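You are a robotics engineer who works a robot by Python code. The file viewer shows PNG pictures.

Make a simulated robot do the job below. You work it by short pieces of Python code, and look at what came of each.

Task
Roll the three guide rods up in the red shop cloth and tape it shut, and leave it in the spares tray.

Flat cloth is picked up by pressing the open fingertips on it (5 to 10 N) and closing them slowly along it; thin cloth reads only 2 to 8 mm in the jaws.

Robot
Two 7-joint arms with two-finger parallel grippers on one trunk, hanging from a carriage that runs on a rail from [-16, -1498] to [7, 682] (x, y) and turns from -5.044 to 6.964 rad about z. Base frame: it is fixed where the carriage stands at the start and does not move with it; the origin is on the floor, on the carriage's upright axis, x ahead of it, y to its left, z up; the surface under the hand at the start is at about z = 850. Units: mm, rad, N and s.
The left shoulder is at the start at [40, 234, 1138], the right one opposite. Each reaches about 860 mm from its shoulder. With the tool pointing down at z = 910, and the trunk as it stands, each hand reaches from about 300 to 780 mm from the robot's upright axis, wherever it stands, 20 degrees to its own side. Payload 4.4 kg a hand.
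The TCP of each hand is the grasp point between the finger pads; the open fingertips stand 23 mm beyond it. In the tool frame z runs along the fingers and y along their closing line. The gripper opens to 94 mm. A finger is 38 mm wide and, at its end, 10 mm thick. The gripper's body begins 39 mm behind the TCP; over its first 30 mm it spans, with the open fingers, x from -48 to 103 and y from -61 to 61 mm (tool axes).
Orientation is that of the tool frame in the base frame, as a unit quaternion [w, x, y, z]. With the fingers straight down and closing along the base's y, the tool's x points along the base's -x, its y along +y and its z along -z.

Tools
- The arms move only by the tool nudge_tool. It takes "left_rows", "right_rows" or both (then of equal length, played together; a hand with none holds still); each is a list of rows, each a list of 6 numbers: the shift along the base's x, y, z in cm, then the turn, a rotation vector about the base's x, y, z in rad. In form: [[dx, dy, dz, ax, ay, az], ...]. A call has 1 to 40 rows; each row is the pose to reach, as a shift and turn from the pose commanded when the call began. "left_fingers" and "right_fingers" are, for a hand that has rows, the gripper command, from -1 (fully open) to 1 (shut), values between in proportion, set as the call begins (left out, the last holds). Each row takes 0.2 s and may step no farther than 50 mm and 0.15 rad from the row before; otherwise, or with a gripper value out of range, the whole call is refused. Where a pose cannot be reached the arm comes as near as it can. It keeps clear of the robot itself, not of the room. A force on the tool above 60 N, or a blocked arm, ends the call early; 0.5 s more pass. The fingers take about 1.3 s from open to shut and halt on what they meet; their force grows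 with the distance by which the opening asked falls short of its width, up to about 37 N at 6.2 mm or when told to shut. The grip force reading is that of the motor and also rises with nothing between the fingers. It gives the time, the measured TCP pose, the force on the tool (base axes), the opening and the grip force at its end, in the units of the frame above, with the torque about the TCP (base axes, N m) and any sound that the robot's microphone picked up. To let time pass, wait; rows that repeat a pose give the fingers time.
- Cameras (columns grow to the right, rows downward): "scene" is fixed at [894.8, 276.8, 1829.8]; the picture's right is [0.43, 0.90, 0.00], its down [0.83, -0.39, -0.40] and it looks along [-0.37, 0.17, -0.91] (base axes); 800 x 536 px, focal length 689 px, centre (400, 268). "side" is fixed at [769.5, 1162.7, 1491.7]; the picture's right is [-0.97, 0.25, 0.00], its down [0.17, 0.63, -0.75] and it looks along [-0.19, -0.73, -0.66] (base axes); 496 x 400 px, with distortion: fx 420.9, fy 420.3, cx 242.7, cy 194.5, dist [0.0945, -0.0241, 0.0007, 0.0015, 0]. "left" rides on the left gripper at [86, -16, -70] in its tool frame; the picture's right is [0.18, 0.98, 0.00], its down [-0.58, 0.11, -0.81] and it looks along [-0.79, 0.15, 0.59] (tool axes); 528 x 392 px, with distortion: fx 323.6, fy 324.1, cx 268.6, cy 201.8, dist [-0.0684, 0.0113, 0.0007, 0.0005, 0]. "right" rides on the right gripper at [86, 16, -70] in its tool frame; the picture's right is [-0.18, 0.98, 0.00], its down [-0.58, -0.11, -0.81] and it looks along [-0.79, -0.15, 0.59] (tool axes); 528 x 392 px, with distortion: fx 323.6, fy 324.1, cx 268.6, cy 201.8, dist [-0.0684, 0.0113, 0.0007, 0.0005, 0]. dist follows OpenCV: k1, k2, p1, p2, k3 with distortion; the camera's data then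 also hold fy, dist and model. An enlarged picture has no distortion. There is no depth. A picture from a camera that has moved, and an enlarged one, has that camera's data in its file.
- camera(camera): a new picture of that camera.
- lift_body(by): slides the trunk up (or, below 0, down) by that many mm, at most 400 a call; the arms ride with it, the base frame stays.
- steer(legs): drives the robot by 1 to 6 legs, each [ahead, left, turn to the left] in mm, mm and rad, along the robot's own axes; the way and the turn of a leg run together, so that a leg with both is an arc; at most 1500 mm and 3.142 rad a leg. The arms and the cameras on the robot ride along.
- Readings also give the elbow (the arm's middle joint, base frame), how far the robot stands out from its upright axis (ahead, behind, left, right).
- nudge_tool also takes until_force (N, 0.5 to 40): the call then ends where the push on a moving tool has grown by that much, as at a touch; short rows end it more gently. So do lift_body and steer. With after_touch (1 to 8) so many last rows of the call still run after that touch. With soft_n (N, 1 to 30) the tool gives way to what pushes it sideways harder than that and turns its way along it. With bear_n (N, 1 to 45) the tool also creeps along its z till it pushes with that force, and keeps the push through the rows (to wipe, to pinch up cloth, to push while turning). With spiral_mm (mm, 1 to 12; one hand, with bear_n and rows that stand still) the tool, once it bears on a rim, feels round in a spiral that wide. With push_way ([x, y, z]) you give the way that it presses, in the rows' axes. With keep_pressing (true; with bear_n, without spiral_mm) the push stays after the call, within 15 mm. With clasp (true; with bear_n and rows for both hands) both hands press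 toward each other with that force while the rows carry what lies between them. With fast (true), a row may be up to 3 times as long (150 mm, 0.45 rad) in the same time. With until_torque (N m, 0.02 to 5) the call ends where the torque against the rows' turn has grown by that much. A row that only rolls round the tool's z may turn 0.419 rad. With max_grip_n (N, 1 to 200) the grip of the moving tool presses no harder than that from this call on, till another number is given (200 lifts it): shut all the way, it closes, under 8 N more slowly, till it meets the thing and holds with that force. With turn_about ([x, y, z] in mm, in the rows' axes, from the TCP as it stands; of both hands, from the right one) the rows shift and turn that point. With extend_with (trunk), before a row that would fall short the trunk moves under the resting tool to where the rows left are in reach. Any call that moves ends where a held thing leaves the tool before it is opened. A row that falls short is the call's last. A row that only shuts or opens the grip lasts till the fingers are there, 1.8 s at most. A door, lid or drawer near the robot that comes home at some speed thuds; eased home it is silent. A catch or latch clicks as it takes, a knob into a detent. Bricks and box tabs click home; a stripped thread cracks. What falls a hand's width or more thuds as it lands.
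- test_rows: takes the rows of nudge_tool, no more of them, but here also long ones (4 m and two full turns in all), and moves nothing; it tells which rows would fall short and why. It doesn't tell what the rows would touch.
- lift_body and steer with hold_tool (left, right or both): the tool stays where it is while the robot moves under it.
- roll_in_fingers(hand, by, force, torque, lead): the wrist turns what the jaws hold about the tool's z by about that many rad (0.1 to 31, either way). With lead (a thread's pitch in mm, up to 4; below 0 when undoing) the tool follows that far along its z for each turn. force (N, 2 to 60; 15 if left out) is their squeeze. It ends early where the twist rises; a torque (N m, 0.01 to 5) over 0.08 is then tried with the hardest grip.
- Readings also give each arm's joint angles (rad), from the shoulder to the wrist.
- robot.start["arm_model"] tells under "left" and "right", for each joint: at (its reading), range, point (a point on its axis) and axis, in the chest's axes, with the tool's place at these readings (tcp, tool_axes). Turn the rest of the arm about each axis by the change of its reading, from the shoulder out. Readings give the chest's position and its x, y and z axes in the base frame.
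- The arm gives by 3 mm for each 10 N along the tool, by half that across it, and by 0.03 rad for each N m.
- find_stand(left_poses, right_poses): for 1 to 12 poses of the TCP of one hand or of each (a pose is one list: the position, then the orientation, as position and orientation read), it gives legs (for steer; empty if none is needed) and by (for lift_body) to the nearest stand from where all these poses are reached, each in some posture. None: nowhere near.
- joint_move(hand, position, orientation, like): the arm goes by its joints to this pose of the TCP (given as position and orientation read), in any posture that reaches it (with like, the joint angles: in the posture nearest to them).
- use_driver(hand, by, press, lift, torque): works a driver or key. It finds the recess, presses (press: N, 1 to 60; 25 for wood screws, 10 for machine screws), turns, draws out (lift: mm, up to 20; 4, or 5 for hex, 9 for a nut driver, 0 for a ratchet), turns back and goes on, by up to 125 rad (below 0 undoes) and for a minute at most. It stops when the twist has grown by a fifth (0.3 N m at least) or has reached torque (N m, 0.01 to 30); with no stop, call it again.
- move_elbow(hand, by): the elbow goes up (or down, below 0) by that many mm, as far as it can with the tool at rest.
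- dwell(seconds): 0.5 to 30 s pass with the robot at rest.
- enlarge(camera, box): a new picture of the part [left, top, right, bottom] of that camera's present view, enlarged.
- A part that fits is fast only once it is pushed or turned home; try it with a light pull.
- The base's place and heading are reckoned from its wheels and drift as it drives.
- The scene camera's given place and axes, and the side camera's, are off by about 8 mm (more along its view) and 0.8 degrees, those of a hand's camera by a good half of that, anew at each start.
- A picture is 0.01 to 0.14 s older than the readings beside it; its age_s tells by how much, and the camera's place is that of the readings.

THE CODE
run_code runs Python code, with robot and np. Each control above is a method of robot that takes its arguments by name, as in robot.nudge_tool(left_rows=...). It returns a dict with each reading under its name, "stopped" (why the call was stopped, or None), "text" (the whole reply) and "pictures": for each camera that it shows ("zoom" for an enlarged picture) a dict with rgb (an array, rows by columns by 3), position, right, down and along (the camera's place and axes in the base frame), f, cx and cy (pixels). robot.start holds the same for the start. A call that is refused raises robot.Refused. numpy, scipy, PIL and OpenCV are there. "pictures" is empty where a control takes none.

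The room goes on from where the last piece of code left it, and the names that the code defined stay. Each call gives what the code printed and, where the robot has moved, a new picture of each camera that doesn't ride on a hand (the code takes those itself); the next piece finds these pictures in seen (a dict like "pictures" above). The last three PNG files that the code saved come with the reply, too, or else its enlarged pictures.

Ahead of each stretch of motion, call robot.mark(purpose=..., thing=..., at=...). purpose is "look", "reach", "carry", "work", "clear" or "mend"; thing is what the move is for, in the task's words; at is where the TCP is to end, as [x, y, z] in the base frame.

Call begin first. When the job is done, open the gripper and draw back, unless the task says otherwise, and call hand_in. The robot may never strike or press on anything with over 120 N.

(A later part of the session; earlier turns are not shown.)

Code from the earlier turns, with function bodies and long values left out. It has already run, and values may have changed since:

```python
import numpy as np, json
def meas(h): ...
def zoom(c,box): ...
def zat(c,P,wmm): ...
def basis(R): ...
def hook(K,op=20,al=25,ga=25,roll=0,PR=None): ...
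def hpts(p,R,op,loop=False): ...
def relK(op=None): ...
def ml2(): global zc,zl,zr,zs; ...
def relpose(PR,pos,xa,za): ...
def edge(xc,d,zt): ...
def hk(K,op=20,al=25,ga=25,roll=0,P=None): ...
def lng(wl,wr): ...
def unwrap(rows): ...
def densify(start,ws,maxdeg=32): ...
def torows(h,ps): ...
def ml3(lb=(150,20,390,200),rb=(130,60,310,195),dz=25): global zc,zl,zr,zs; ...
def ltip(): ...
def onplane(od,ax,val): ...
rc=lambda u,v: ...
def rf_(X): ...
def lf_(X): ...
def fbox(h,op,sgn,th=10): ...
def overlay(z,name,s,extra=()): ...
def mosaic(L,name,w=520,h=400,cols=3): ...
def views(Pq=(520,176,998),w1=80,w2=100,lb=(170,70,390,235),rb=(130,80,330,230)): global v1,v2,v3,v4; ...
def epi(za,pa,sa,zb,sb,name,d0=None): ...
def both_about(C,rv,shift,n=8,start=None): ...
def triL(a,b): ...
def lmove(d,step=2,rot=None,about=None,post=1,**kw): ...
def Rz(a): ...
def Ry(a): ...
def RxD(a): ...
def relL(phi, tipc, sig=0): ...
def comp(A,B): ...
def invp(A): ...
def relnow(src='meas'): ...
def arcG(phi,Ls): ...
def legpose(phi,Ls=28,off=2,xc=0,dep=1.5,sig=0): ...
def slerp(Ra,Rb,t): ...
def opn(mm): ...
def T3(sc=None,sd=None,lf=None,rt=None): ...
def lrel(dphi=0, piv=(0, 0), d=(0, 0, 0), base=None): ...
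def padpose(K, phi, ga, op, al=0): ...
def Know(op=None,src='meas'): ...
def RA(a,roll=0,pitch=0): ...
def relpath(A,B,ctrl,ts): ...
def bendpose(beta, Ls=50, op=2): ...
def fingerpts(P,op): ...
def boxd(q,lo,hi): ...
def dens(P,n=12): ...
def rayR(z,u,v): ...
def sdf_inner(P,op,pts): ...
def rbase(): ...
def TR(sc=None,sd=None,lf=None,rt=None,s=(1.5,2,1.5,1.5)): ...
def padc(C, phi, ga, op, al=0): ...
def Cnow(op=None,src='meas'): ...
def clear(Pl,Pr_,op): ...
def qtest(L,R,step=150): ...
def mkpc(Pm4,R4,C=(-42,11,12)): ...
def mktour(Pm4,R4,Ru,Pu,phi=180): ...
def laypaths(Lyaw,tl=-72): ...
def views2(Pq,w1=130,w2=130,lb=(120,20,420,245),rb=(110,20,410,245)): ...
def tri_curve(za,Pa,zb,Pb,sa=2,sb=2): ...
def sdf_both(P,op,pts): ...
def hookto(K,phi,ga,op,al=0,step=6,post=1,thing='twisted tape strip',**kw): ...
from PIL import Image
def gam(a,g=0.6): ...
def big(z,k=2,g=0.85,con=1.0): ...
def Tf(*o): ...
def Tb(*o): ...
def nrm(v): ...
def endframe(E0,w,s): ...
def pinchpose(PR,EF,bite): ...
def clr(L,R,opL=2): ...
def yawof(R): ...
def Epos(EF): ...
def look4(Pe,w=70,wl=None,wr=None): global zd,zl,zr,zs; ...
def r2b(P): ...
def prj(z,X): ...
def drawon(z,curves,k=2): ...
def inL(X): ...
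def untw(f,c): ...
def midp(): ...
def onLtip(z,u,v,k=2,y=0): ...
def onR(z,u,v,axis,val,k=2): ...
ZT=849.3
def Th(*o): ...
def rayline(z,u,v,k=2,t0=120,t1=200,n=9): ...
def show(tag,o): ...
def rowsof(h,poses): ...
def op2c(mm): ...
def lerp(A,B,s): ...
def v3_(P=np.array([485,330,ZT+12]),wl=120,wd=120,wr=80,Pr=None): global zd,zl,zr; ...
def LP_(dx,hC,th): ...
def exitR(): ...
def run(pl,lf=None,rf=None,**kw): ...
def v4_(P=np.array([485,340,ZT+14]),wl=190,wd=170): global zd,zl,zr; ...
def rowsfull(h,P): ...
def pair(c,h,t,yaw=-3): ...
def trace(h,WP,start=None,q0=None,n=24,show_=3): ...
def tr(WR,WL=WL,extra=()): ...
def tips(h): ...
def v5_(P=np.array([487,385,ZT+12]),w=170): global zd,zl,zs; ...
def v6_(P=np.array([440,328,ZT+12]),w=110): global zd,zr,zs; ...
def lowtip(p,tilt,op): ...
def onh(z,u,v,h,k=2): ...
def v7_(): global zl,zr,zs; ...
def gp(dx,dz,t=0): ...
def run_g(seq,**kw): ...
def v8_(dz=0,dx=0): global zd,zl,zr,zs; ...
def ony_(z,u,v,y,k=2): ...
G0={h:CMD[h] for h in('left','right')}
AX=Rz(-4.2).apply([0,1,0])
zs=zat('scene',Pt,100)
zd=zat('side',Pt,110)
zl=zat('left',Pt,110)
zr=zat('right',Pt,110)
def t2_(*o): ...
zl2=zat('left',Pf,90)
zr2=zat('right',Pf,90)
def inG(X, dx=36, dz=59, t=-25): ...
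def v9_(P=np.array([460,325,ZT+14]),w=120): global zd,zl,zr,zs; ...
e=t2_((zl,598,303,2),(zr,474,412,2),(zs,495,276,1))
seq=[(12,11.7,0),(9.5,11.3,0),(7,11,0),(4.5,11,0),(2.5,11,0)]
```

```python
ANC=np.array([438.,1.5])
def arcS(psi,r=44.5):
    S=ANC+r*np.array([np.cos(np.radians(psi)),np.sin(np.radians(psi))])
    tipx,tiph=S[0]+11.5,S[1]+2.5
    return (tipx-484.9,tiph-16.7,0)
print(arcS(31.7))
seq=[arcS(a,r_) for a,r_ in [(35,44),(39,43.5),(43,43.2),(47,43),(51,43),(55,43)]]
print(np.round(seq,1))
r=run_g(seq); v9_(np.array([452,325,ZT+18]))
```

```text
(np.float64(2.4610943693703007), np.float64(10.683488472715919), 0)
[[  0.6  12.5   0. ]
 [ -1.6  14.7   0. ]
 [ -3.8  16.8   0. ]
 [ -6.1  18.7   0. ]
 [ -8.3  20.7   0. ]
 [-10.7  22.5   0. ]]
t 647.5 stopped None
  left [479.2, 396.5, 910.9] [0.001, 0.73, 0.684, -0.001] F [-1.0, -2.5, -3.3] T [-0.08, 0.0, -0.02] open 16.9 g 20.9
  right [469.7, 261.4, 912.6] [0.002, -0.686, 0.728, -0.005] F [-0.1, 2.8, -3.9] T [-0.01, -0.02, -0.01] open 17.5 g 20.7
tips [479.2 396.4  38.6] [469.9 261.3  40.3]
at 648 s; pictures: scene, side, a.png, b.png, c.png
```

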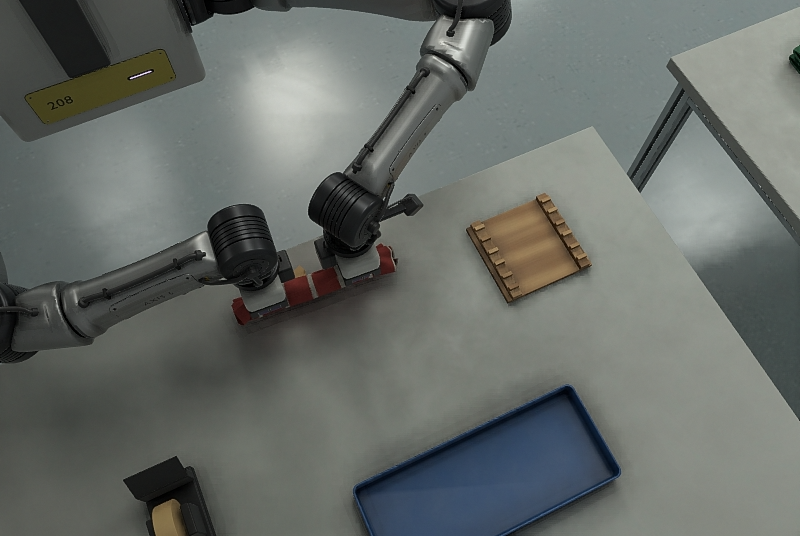

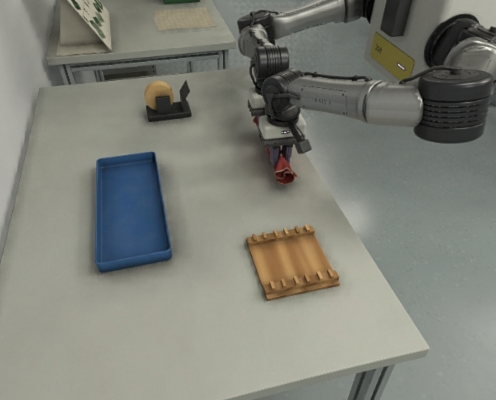

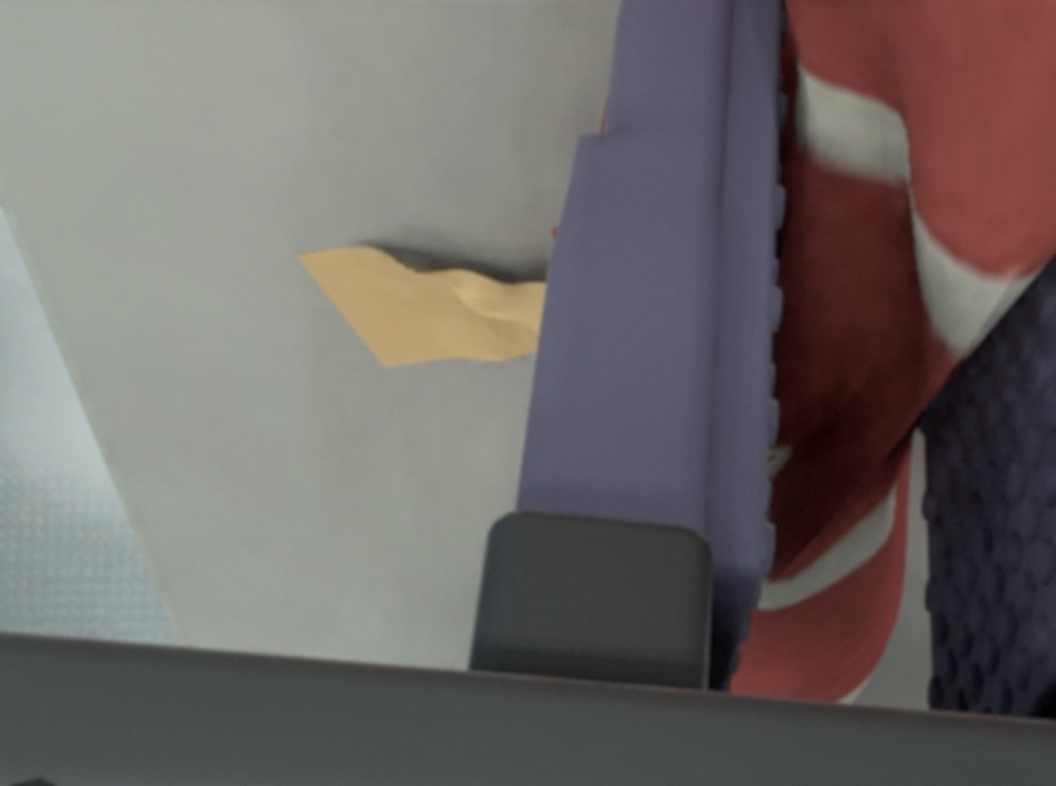

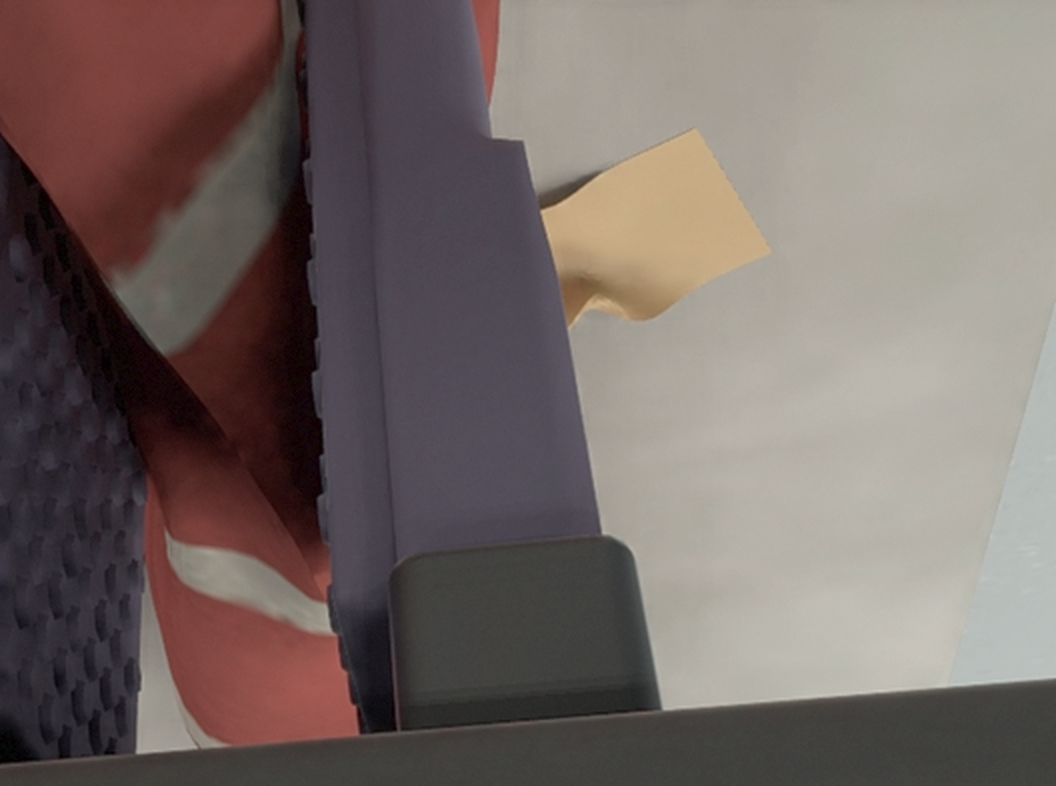

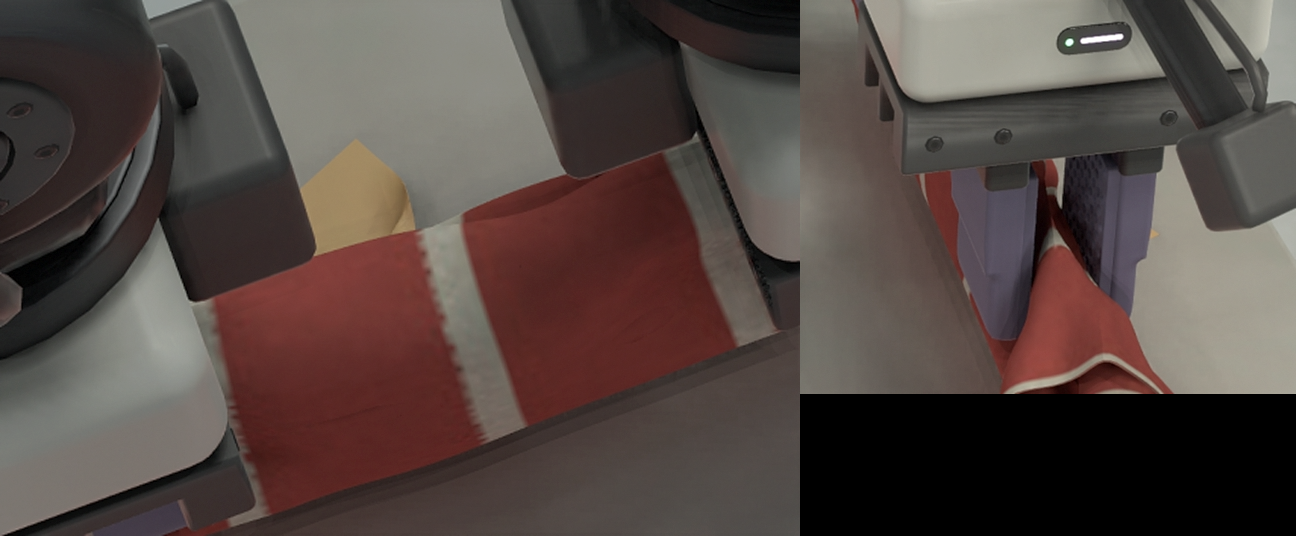

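```python
old=np.array([[420,327,2],[453,334.3,7.9],[475.5,335,25.5],[475,317.1,25.2],[450.5,313.9,3.9],[443.7,312.5,2.5],[438.4,309.8,1.5],[429,305,1.6]])+[0,0,ZT]
zl=zat('left',np.array([445,325,ZT+12]),70); zr=zat('right',np.array([445,325,ZT+12]),70); zd=zat('side',np.array([450,345,ZT+15]),110)
Image.fromarray(drawon(zl,[(old,(0,255,0))])).save('a.png'); Image.fromarray(drawon(zr,[(old,(0,255,0))])).save('b.png'); Image.fromarray(drawon(zd,[(old,(0,255,0))])).save('c.png')
```

```text
at 648 s; pictures: a.png, b.png, c.png
```

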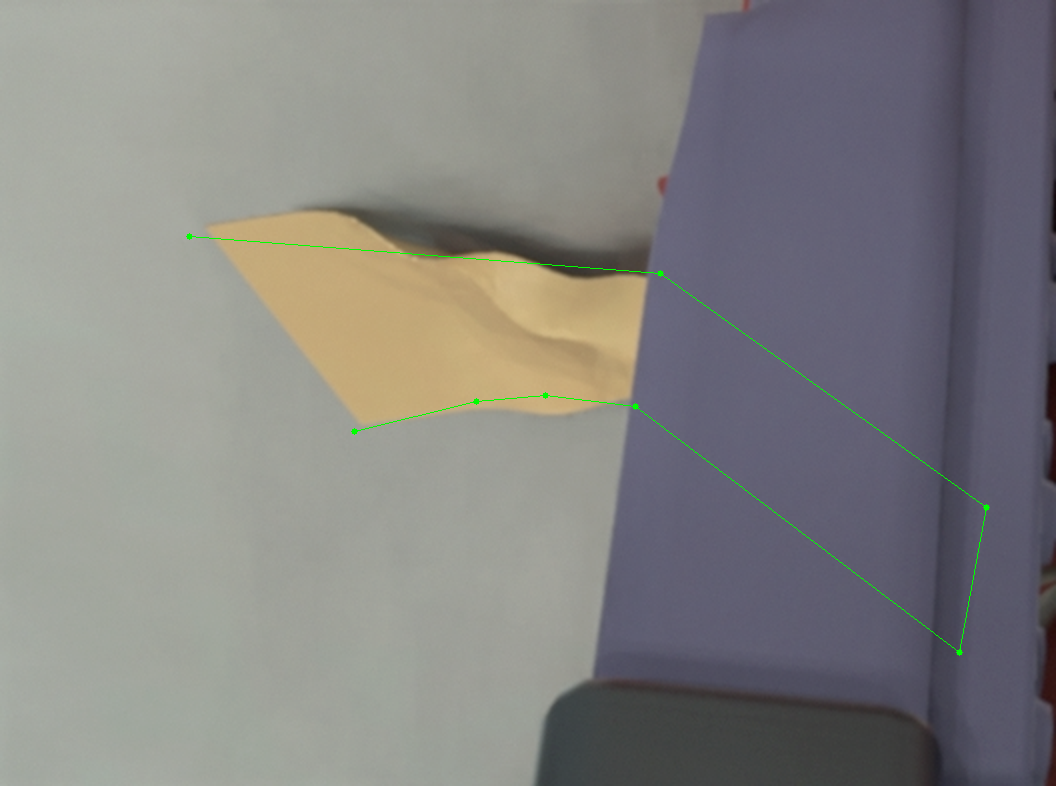

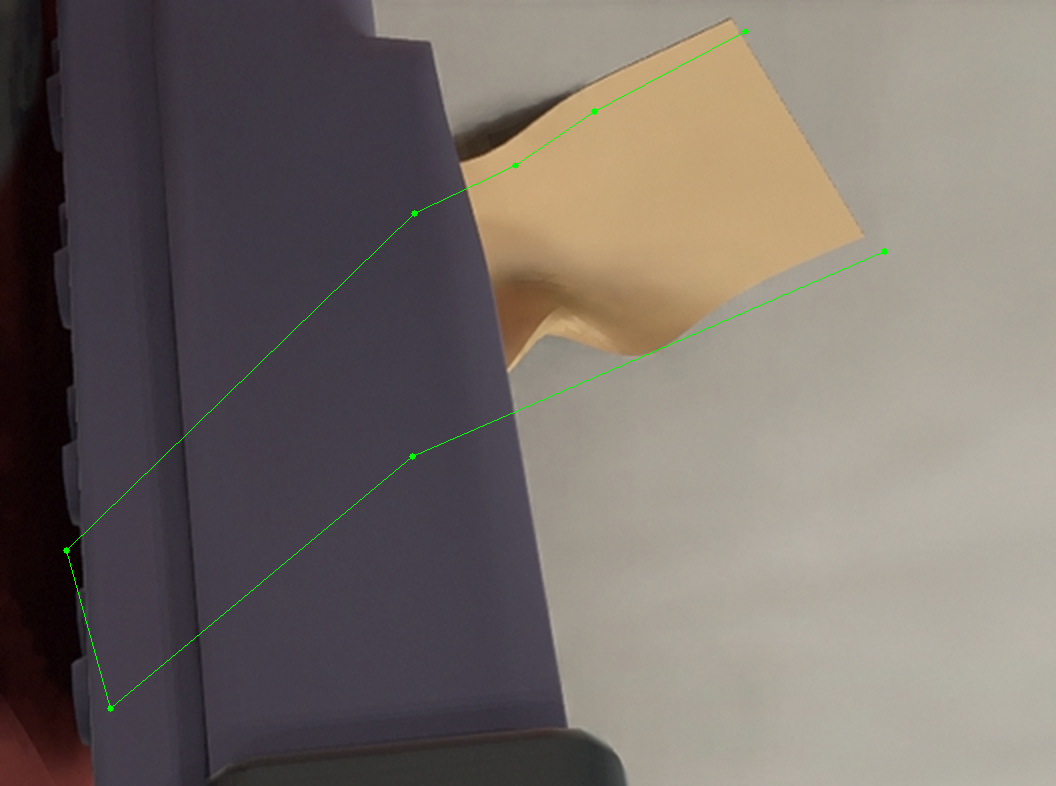

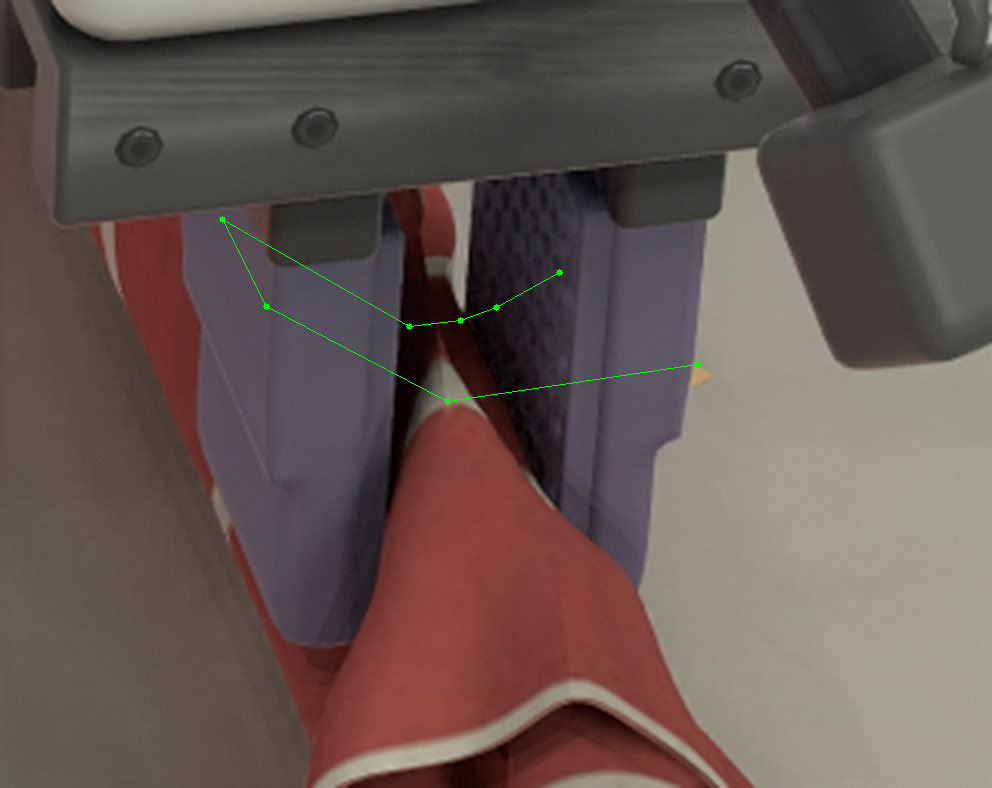

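```python
def arcT(psi,L=44.5,t=0,anc=ANC):
    a=np.radians(psi); l=L-9.5*(a-np.radians(45))
    A=anc+l*np.array([np.cos(a),np.sin(a)])+9.5*np.array([np.sin(a),-np.cos(a)])
    return (A[0]+7-484.9,A[1]+8.5-16.7,t)
seq=[arcT(a,L) for a,L in [(61,43),(67,43.5),(74,44),(81,44),(88,44),(95,44),(102,44),(109,44),(114,44)]]
print(np.round(seq,1))
robot.mark(purpose='work',thing='wrap the tape across the seam of the rolled cloth',at=list(np.round(gp(*seq[-1])[0][0],0)))
r=run_g(seq); v9_(np.array([440,322,ZT+18]))
```

```text
[[-12.   24.    0. ]
 [-15.6  26.3   0. ]
 [-20.   28.4   0. ]
 [-24.6  29.4   0. ]
 [-29.1  29.8   0. ]
 [-33.5  29.7   0. ]
 [-37.8  29.1   0. ]
 [-41.8  28.    0. ]
 [-44.5  26.9   0. ]]
t 650.3 stopped None
  left [445.7, 398.8, 915.1] [0.0, 0.73, 0.684, 0.001] F [-0.1, -3.9, -3.9] T [-0.08, 0.04, -0.06] open 16.7 g 21.2
  right [436.5, 263.6, 915.7] [0.002, -0.686, 0.728, -0.005] F [0.2, 3.0, -4.4] T [0.03, 0.01, -0.02] open 17.0 g 20.4
tips [445.7 398.8  42.8] [436.7 263.5  43.4]
at 650 s; pictures: scene, side, a.png, b.png, c.png
```

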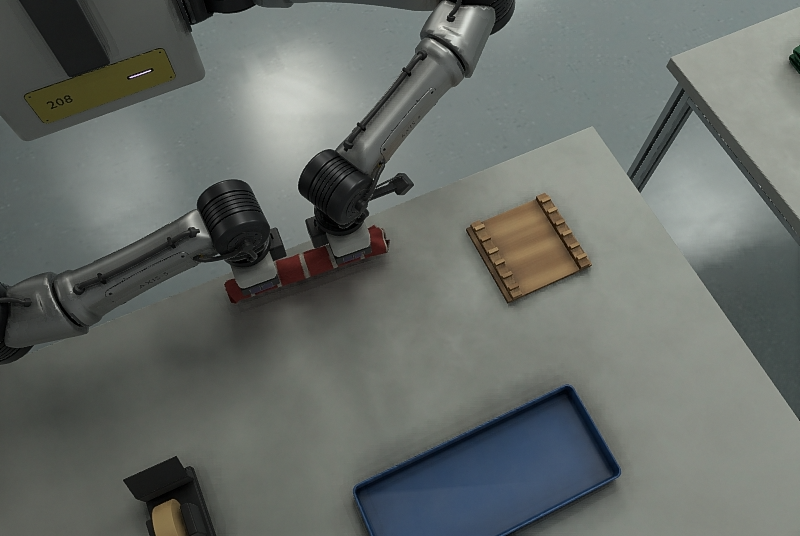

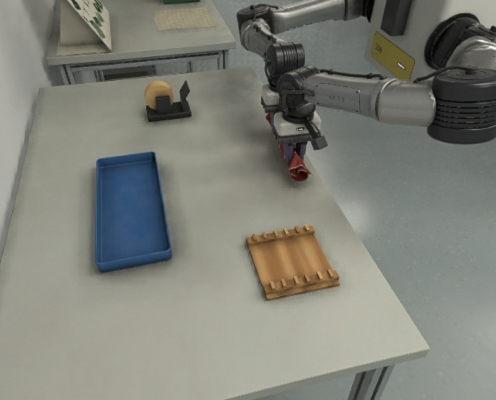

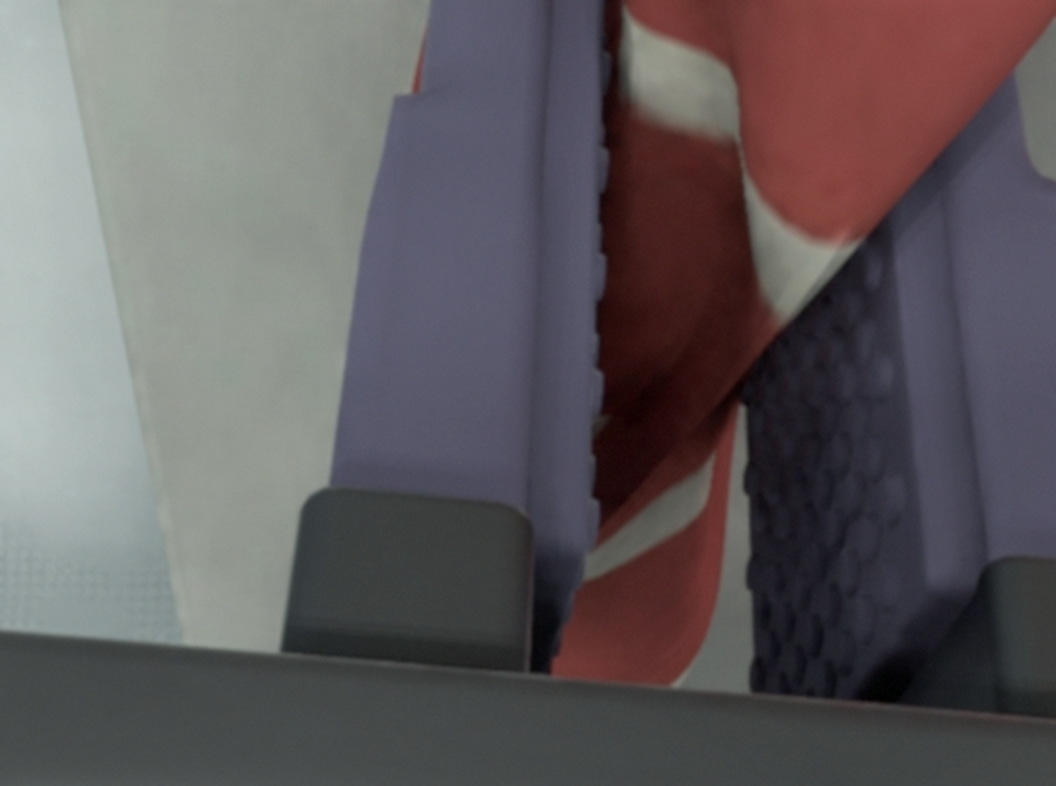

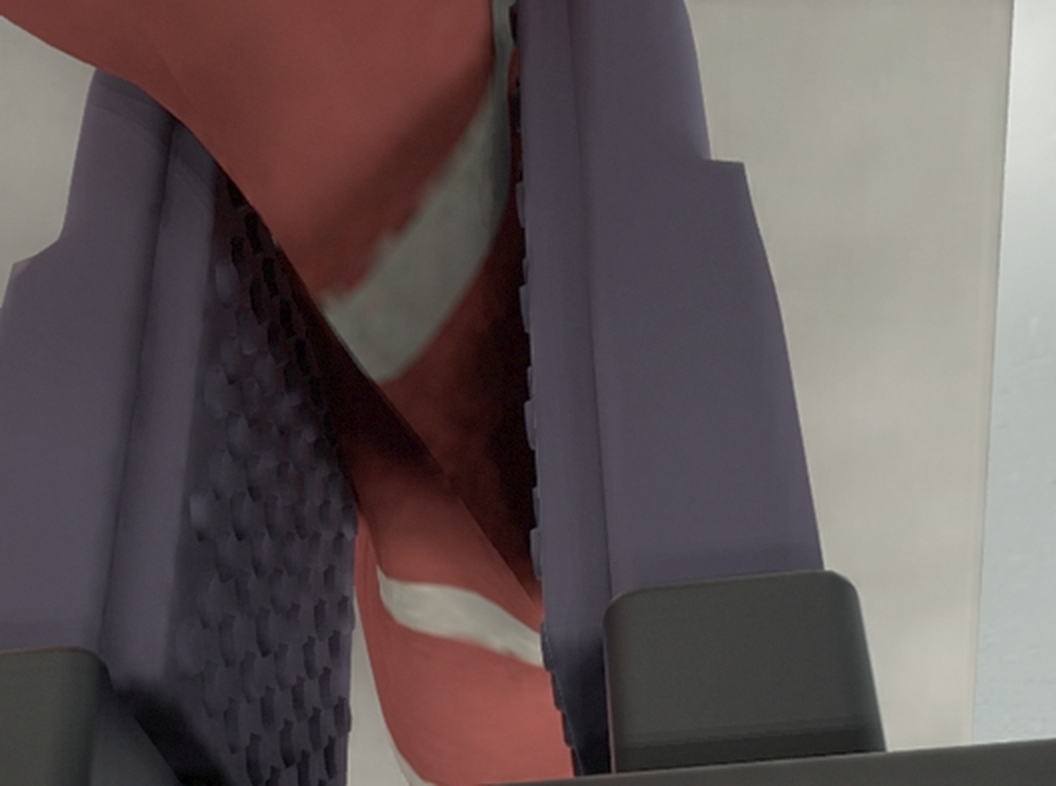

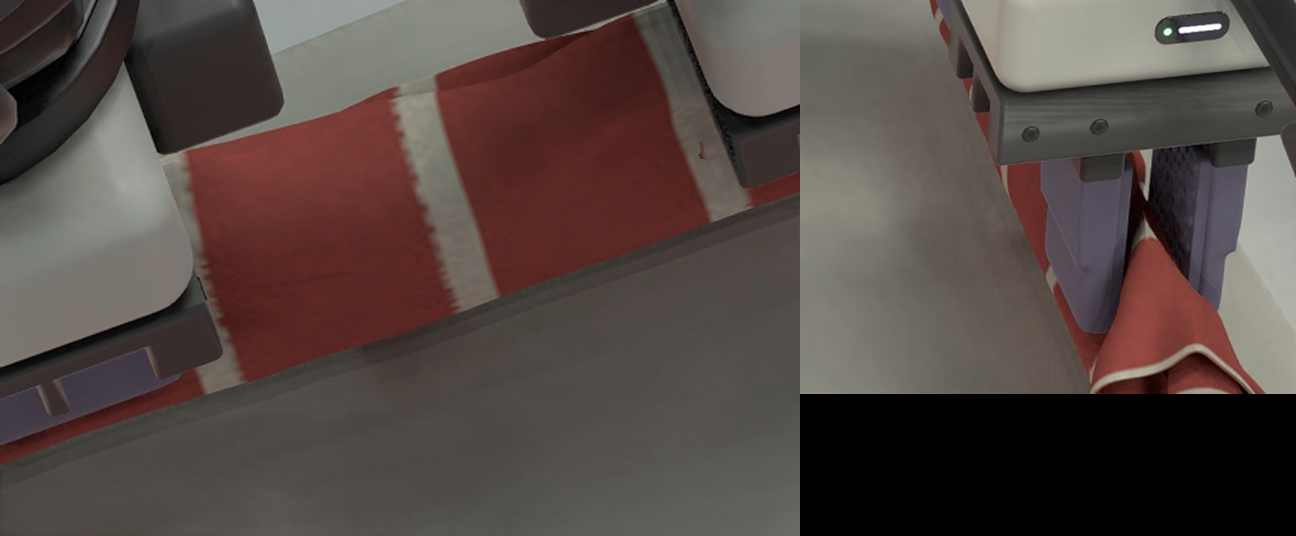

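```python
G0['left']=(G0['left'][0]-AX*0.6,G0['left'][1]); G0['right']=(G0['right'][0]+AX*0.6,G0['right'][1])
seq=[arcT(a,L) for a,L in [(121,44),(129,44),(137,44),(145,44),(153,44),(160,44.2),(166,44.5)]]
print(np.round(seq,1))
r=run_g(seq); v9_(np.array([432,322,ZT+8]))
```

```text
[[-47.9  25.1   0. ]
 [-51.4  22.6   0. ]
 [-54.4  19.9   0. ]
 [-56.9  16.8   0. ]
 [-58.8  13.6   0. ]
 [-60.3  10.8   0. ]
 [-61.3   8.4   0. ]]
t 652.0 stopped None
  left [429.5, 398.8, 898.3] [-0.001, 0.731, 0.682, 0.002] F [-0.4, 1.7, -0.5] T [-0.02, 0.03, -0.07] open 16.2 g 20.8
  right [419.8, 264.3, 900.8] [0.001, -0.686, 0.727, -0.006] F [-0.5, -1.6, -0.6] T [-0.06, -0.03, 0.02] open 17.0 g 20.5
tips [429.5 398.9  26. ] [420.  264.1  28.5]
at 652 s; pictures: scene, side, a.png, b.png, c.png
```

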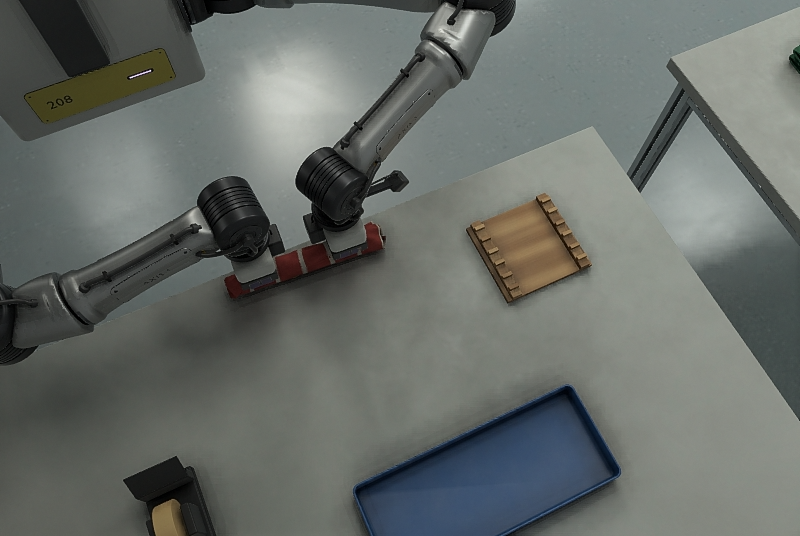

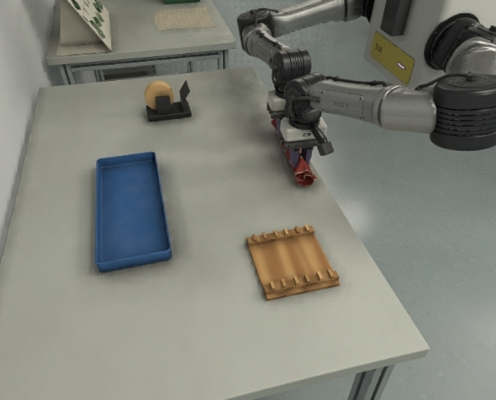

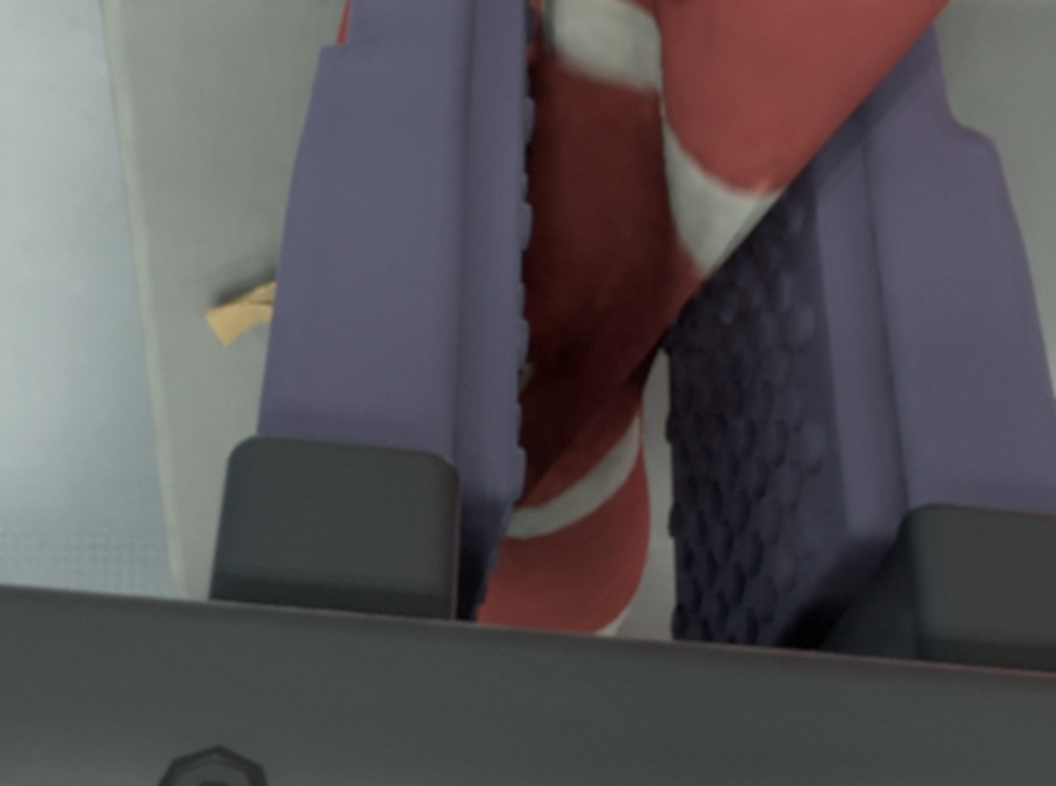

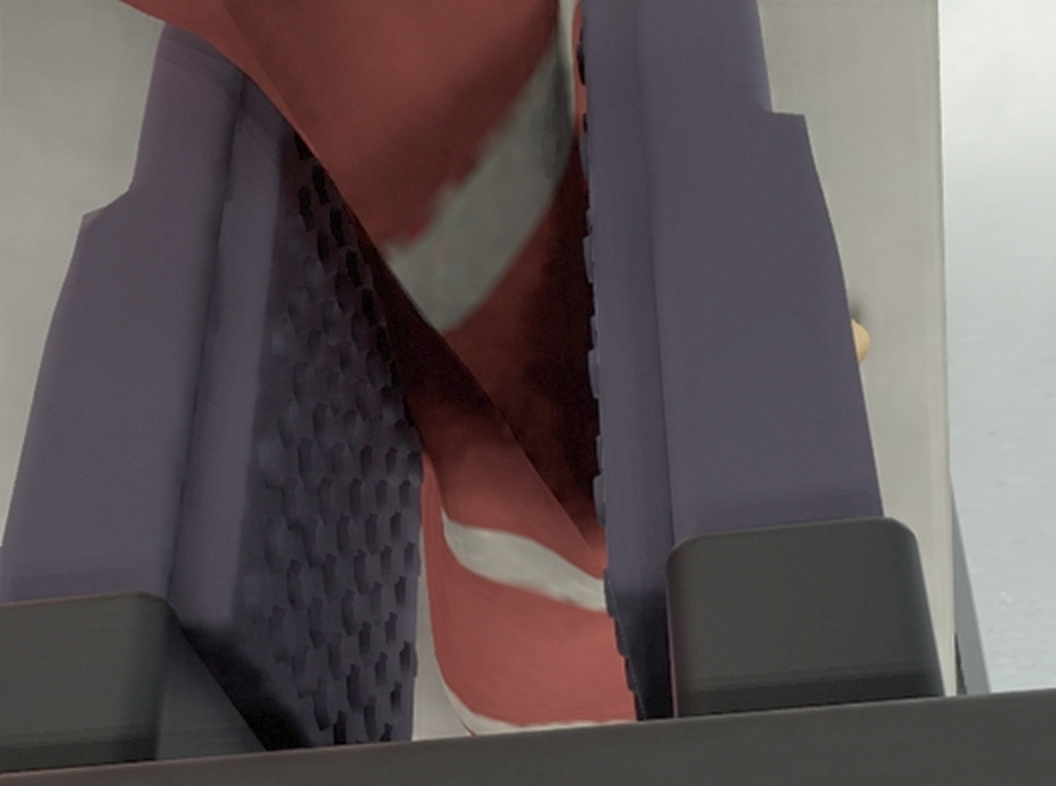

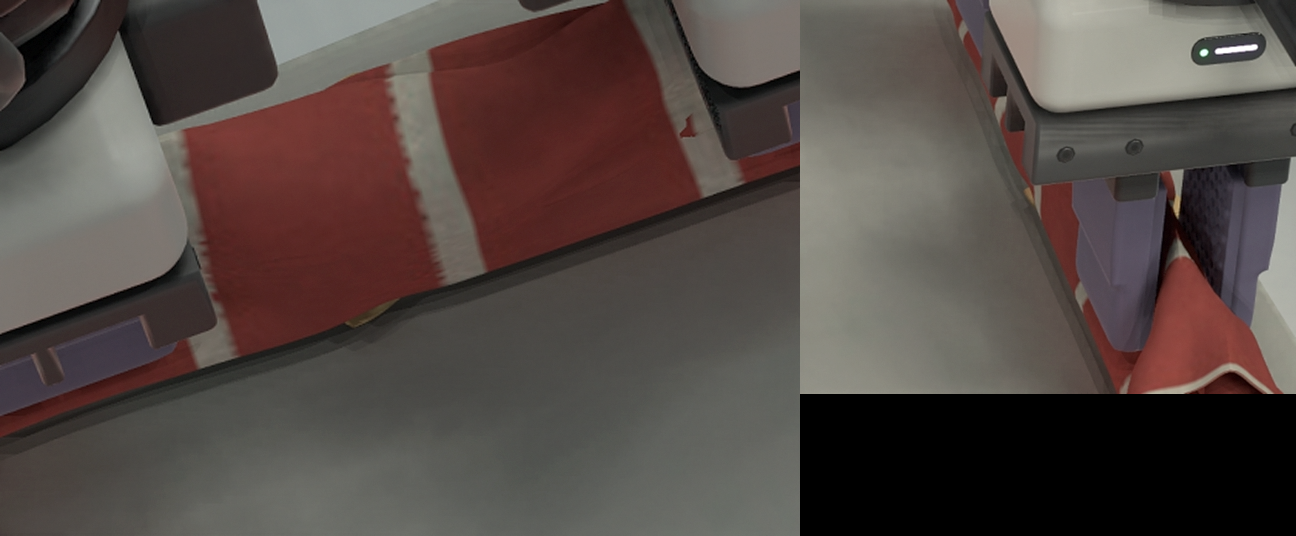

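```python
zd=zat('side',np.array([432,440,ZT+14]),100); big(zd,2,0.6).save('a.png')
zr=zoom('right',(100,0,440,255)); big(zr,2,0.55).save('b.png')
zl=zoom('left',(120,0,440,240)); big(zl,2,0.7).save('c.png')
```

```text
at 652 s; pictures: a.png, b.png, c.png
```

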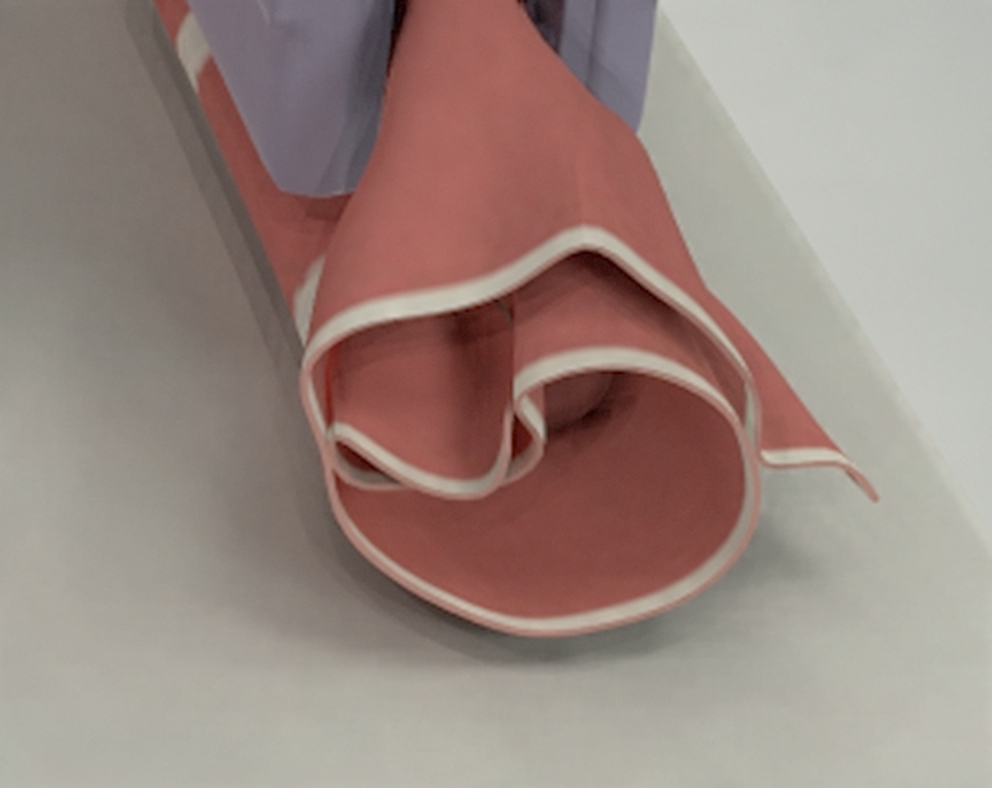

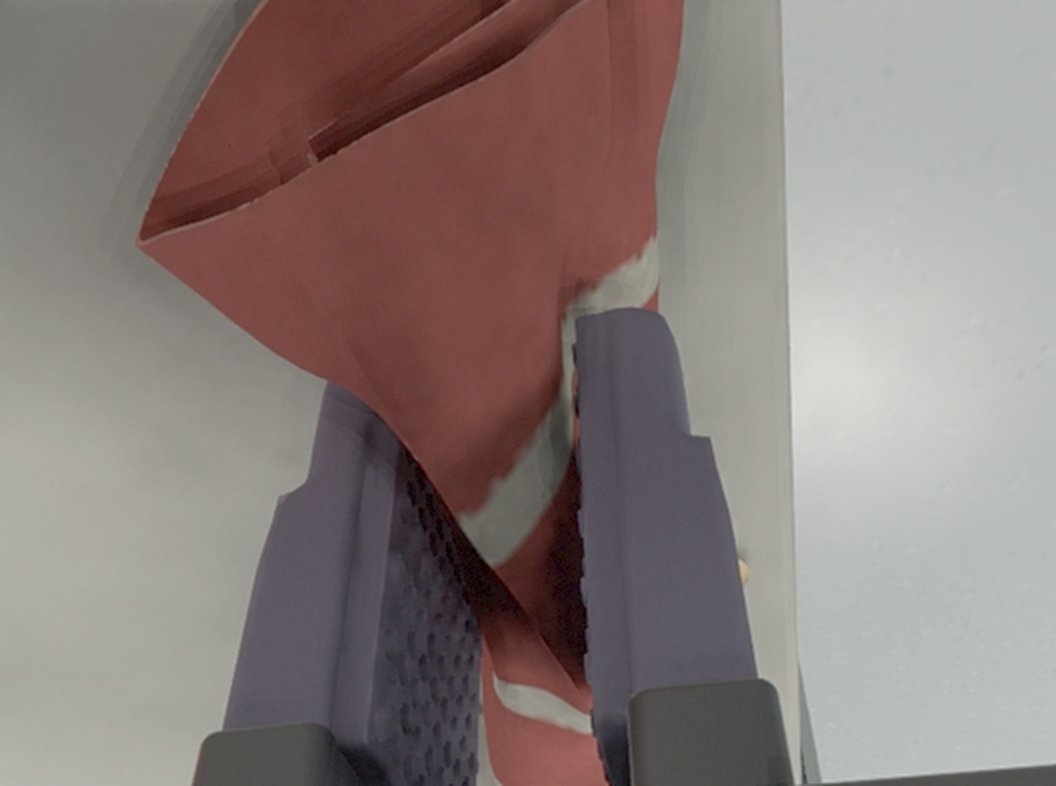

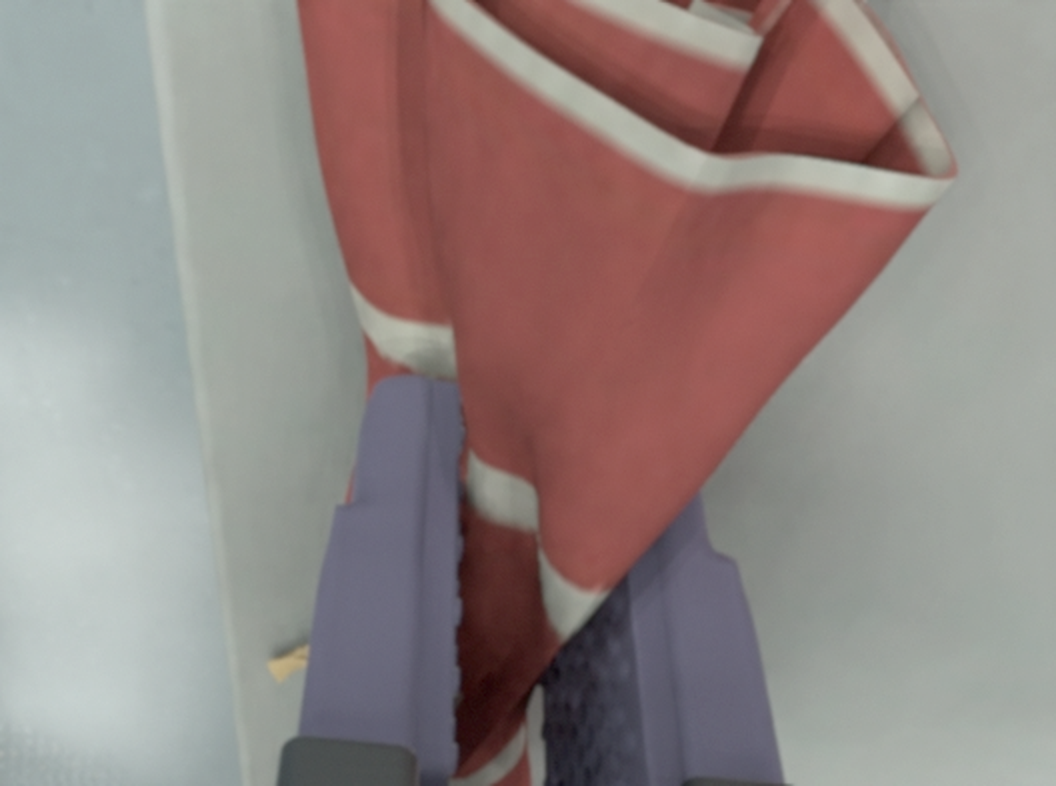

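```python
dx0,dz0,_=seq[-1]
r=run_g([(dx0,dz0-d,0) for d in (0.4,0.8,1.2,1.6,2.0,2.4,2.8,2.8,2.8,2.8)],lf=0,rf=0,until_force=7)
print(r.get('left_mean force'),r.get('right_mean force'))
v9_(np.array([420,322,ZT+8]))
```

```text
t 654.4 stopped None
  left [429.8, 399.2, 895.7] [0.0, 0.729, 0.685, 0.001] F [0.5, 0.4, 2.4] T [-0.01, 0.01, -0.08] open 16.2 g 20.5
  right [421.7, 264.8, 899.0] [0.001, -0.686, 0.727, -0.007] F [-1.1, -0.9, 2.5] T [-0.07, 0.0, 0.02] open 17.0 g 20.9
[-0.48, 0.84, 1.86] [1.1, -1.46, 2.3]
tips [429.8 399.2  23.4] [422.  264.6  26.7]
at 655 s; pictures: scene, side, a.png, b.png, c.png
```

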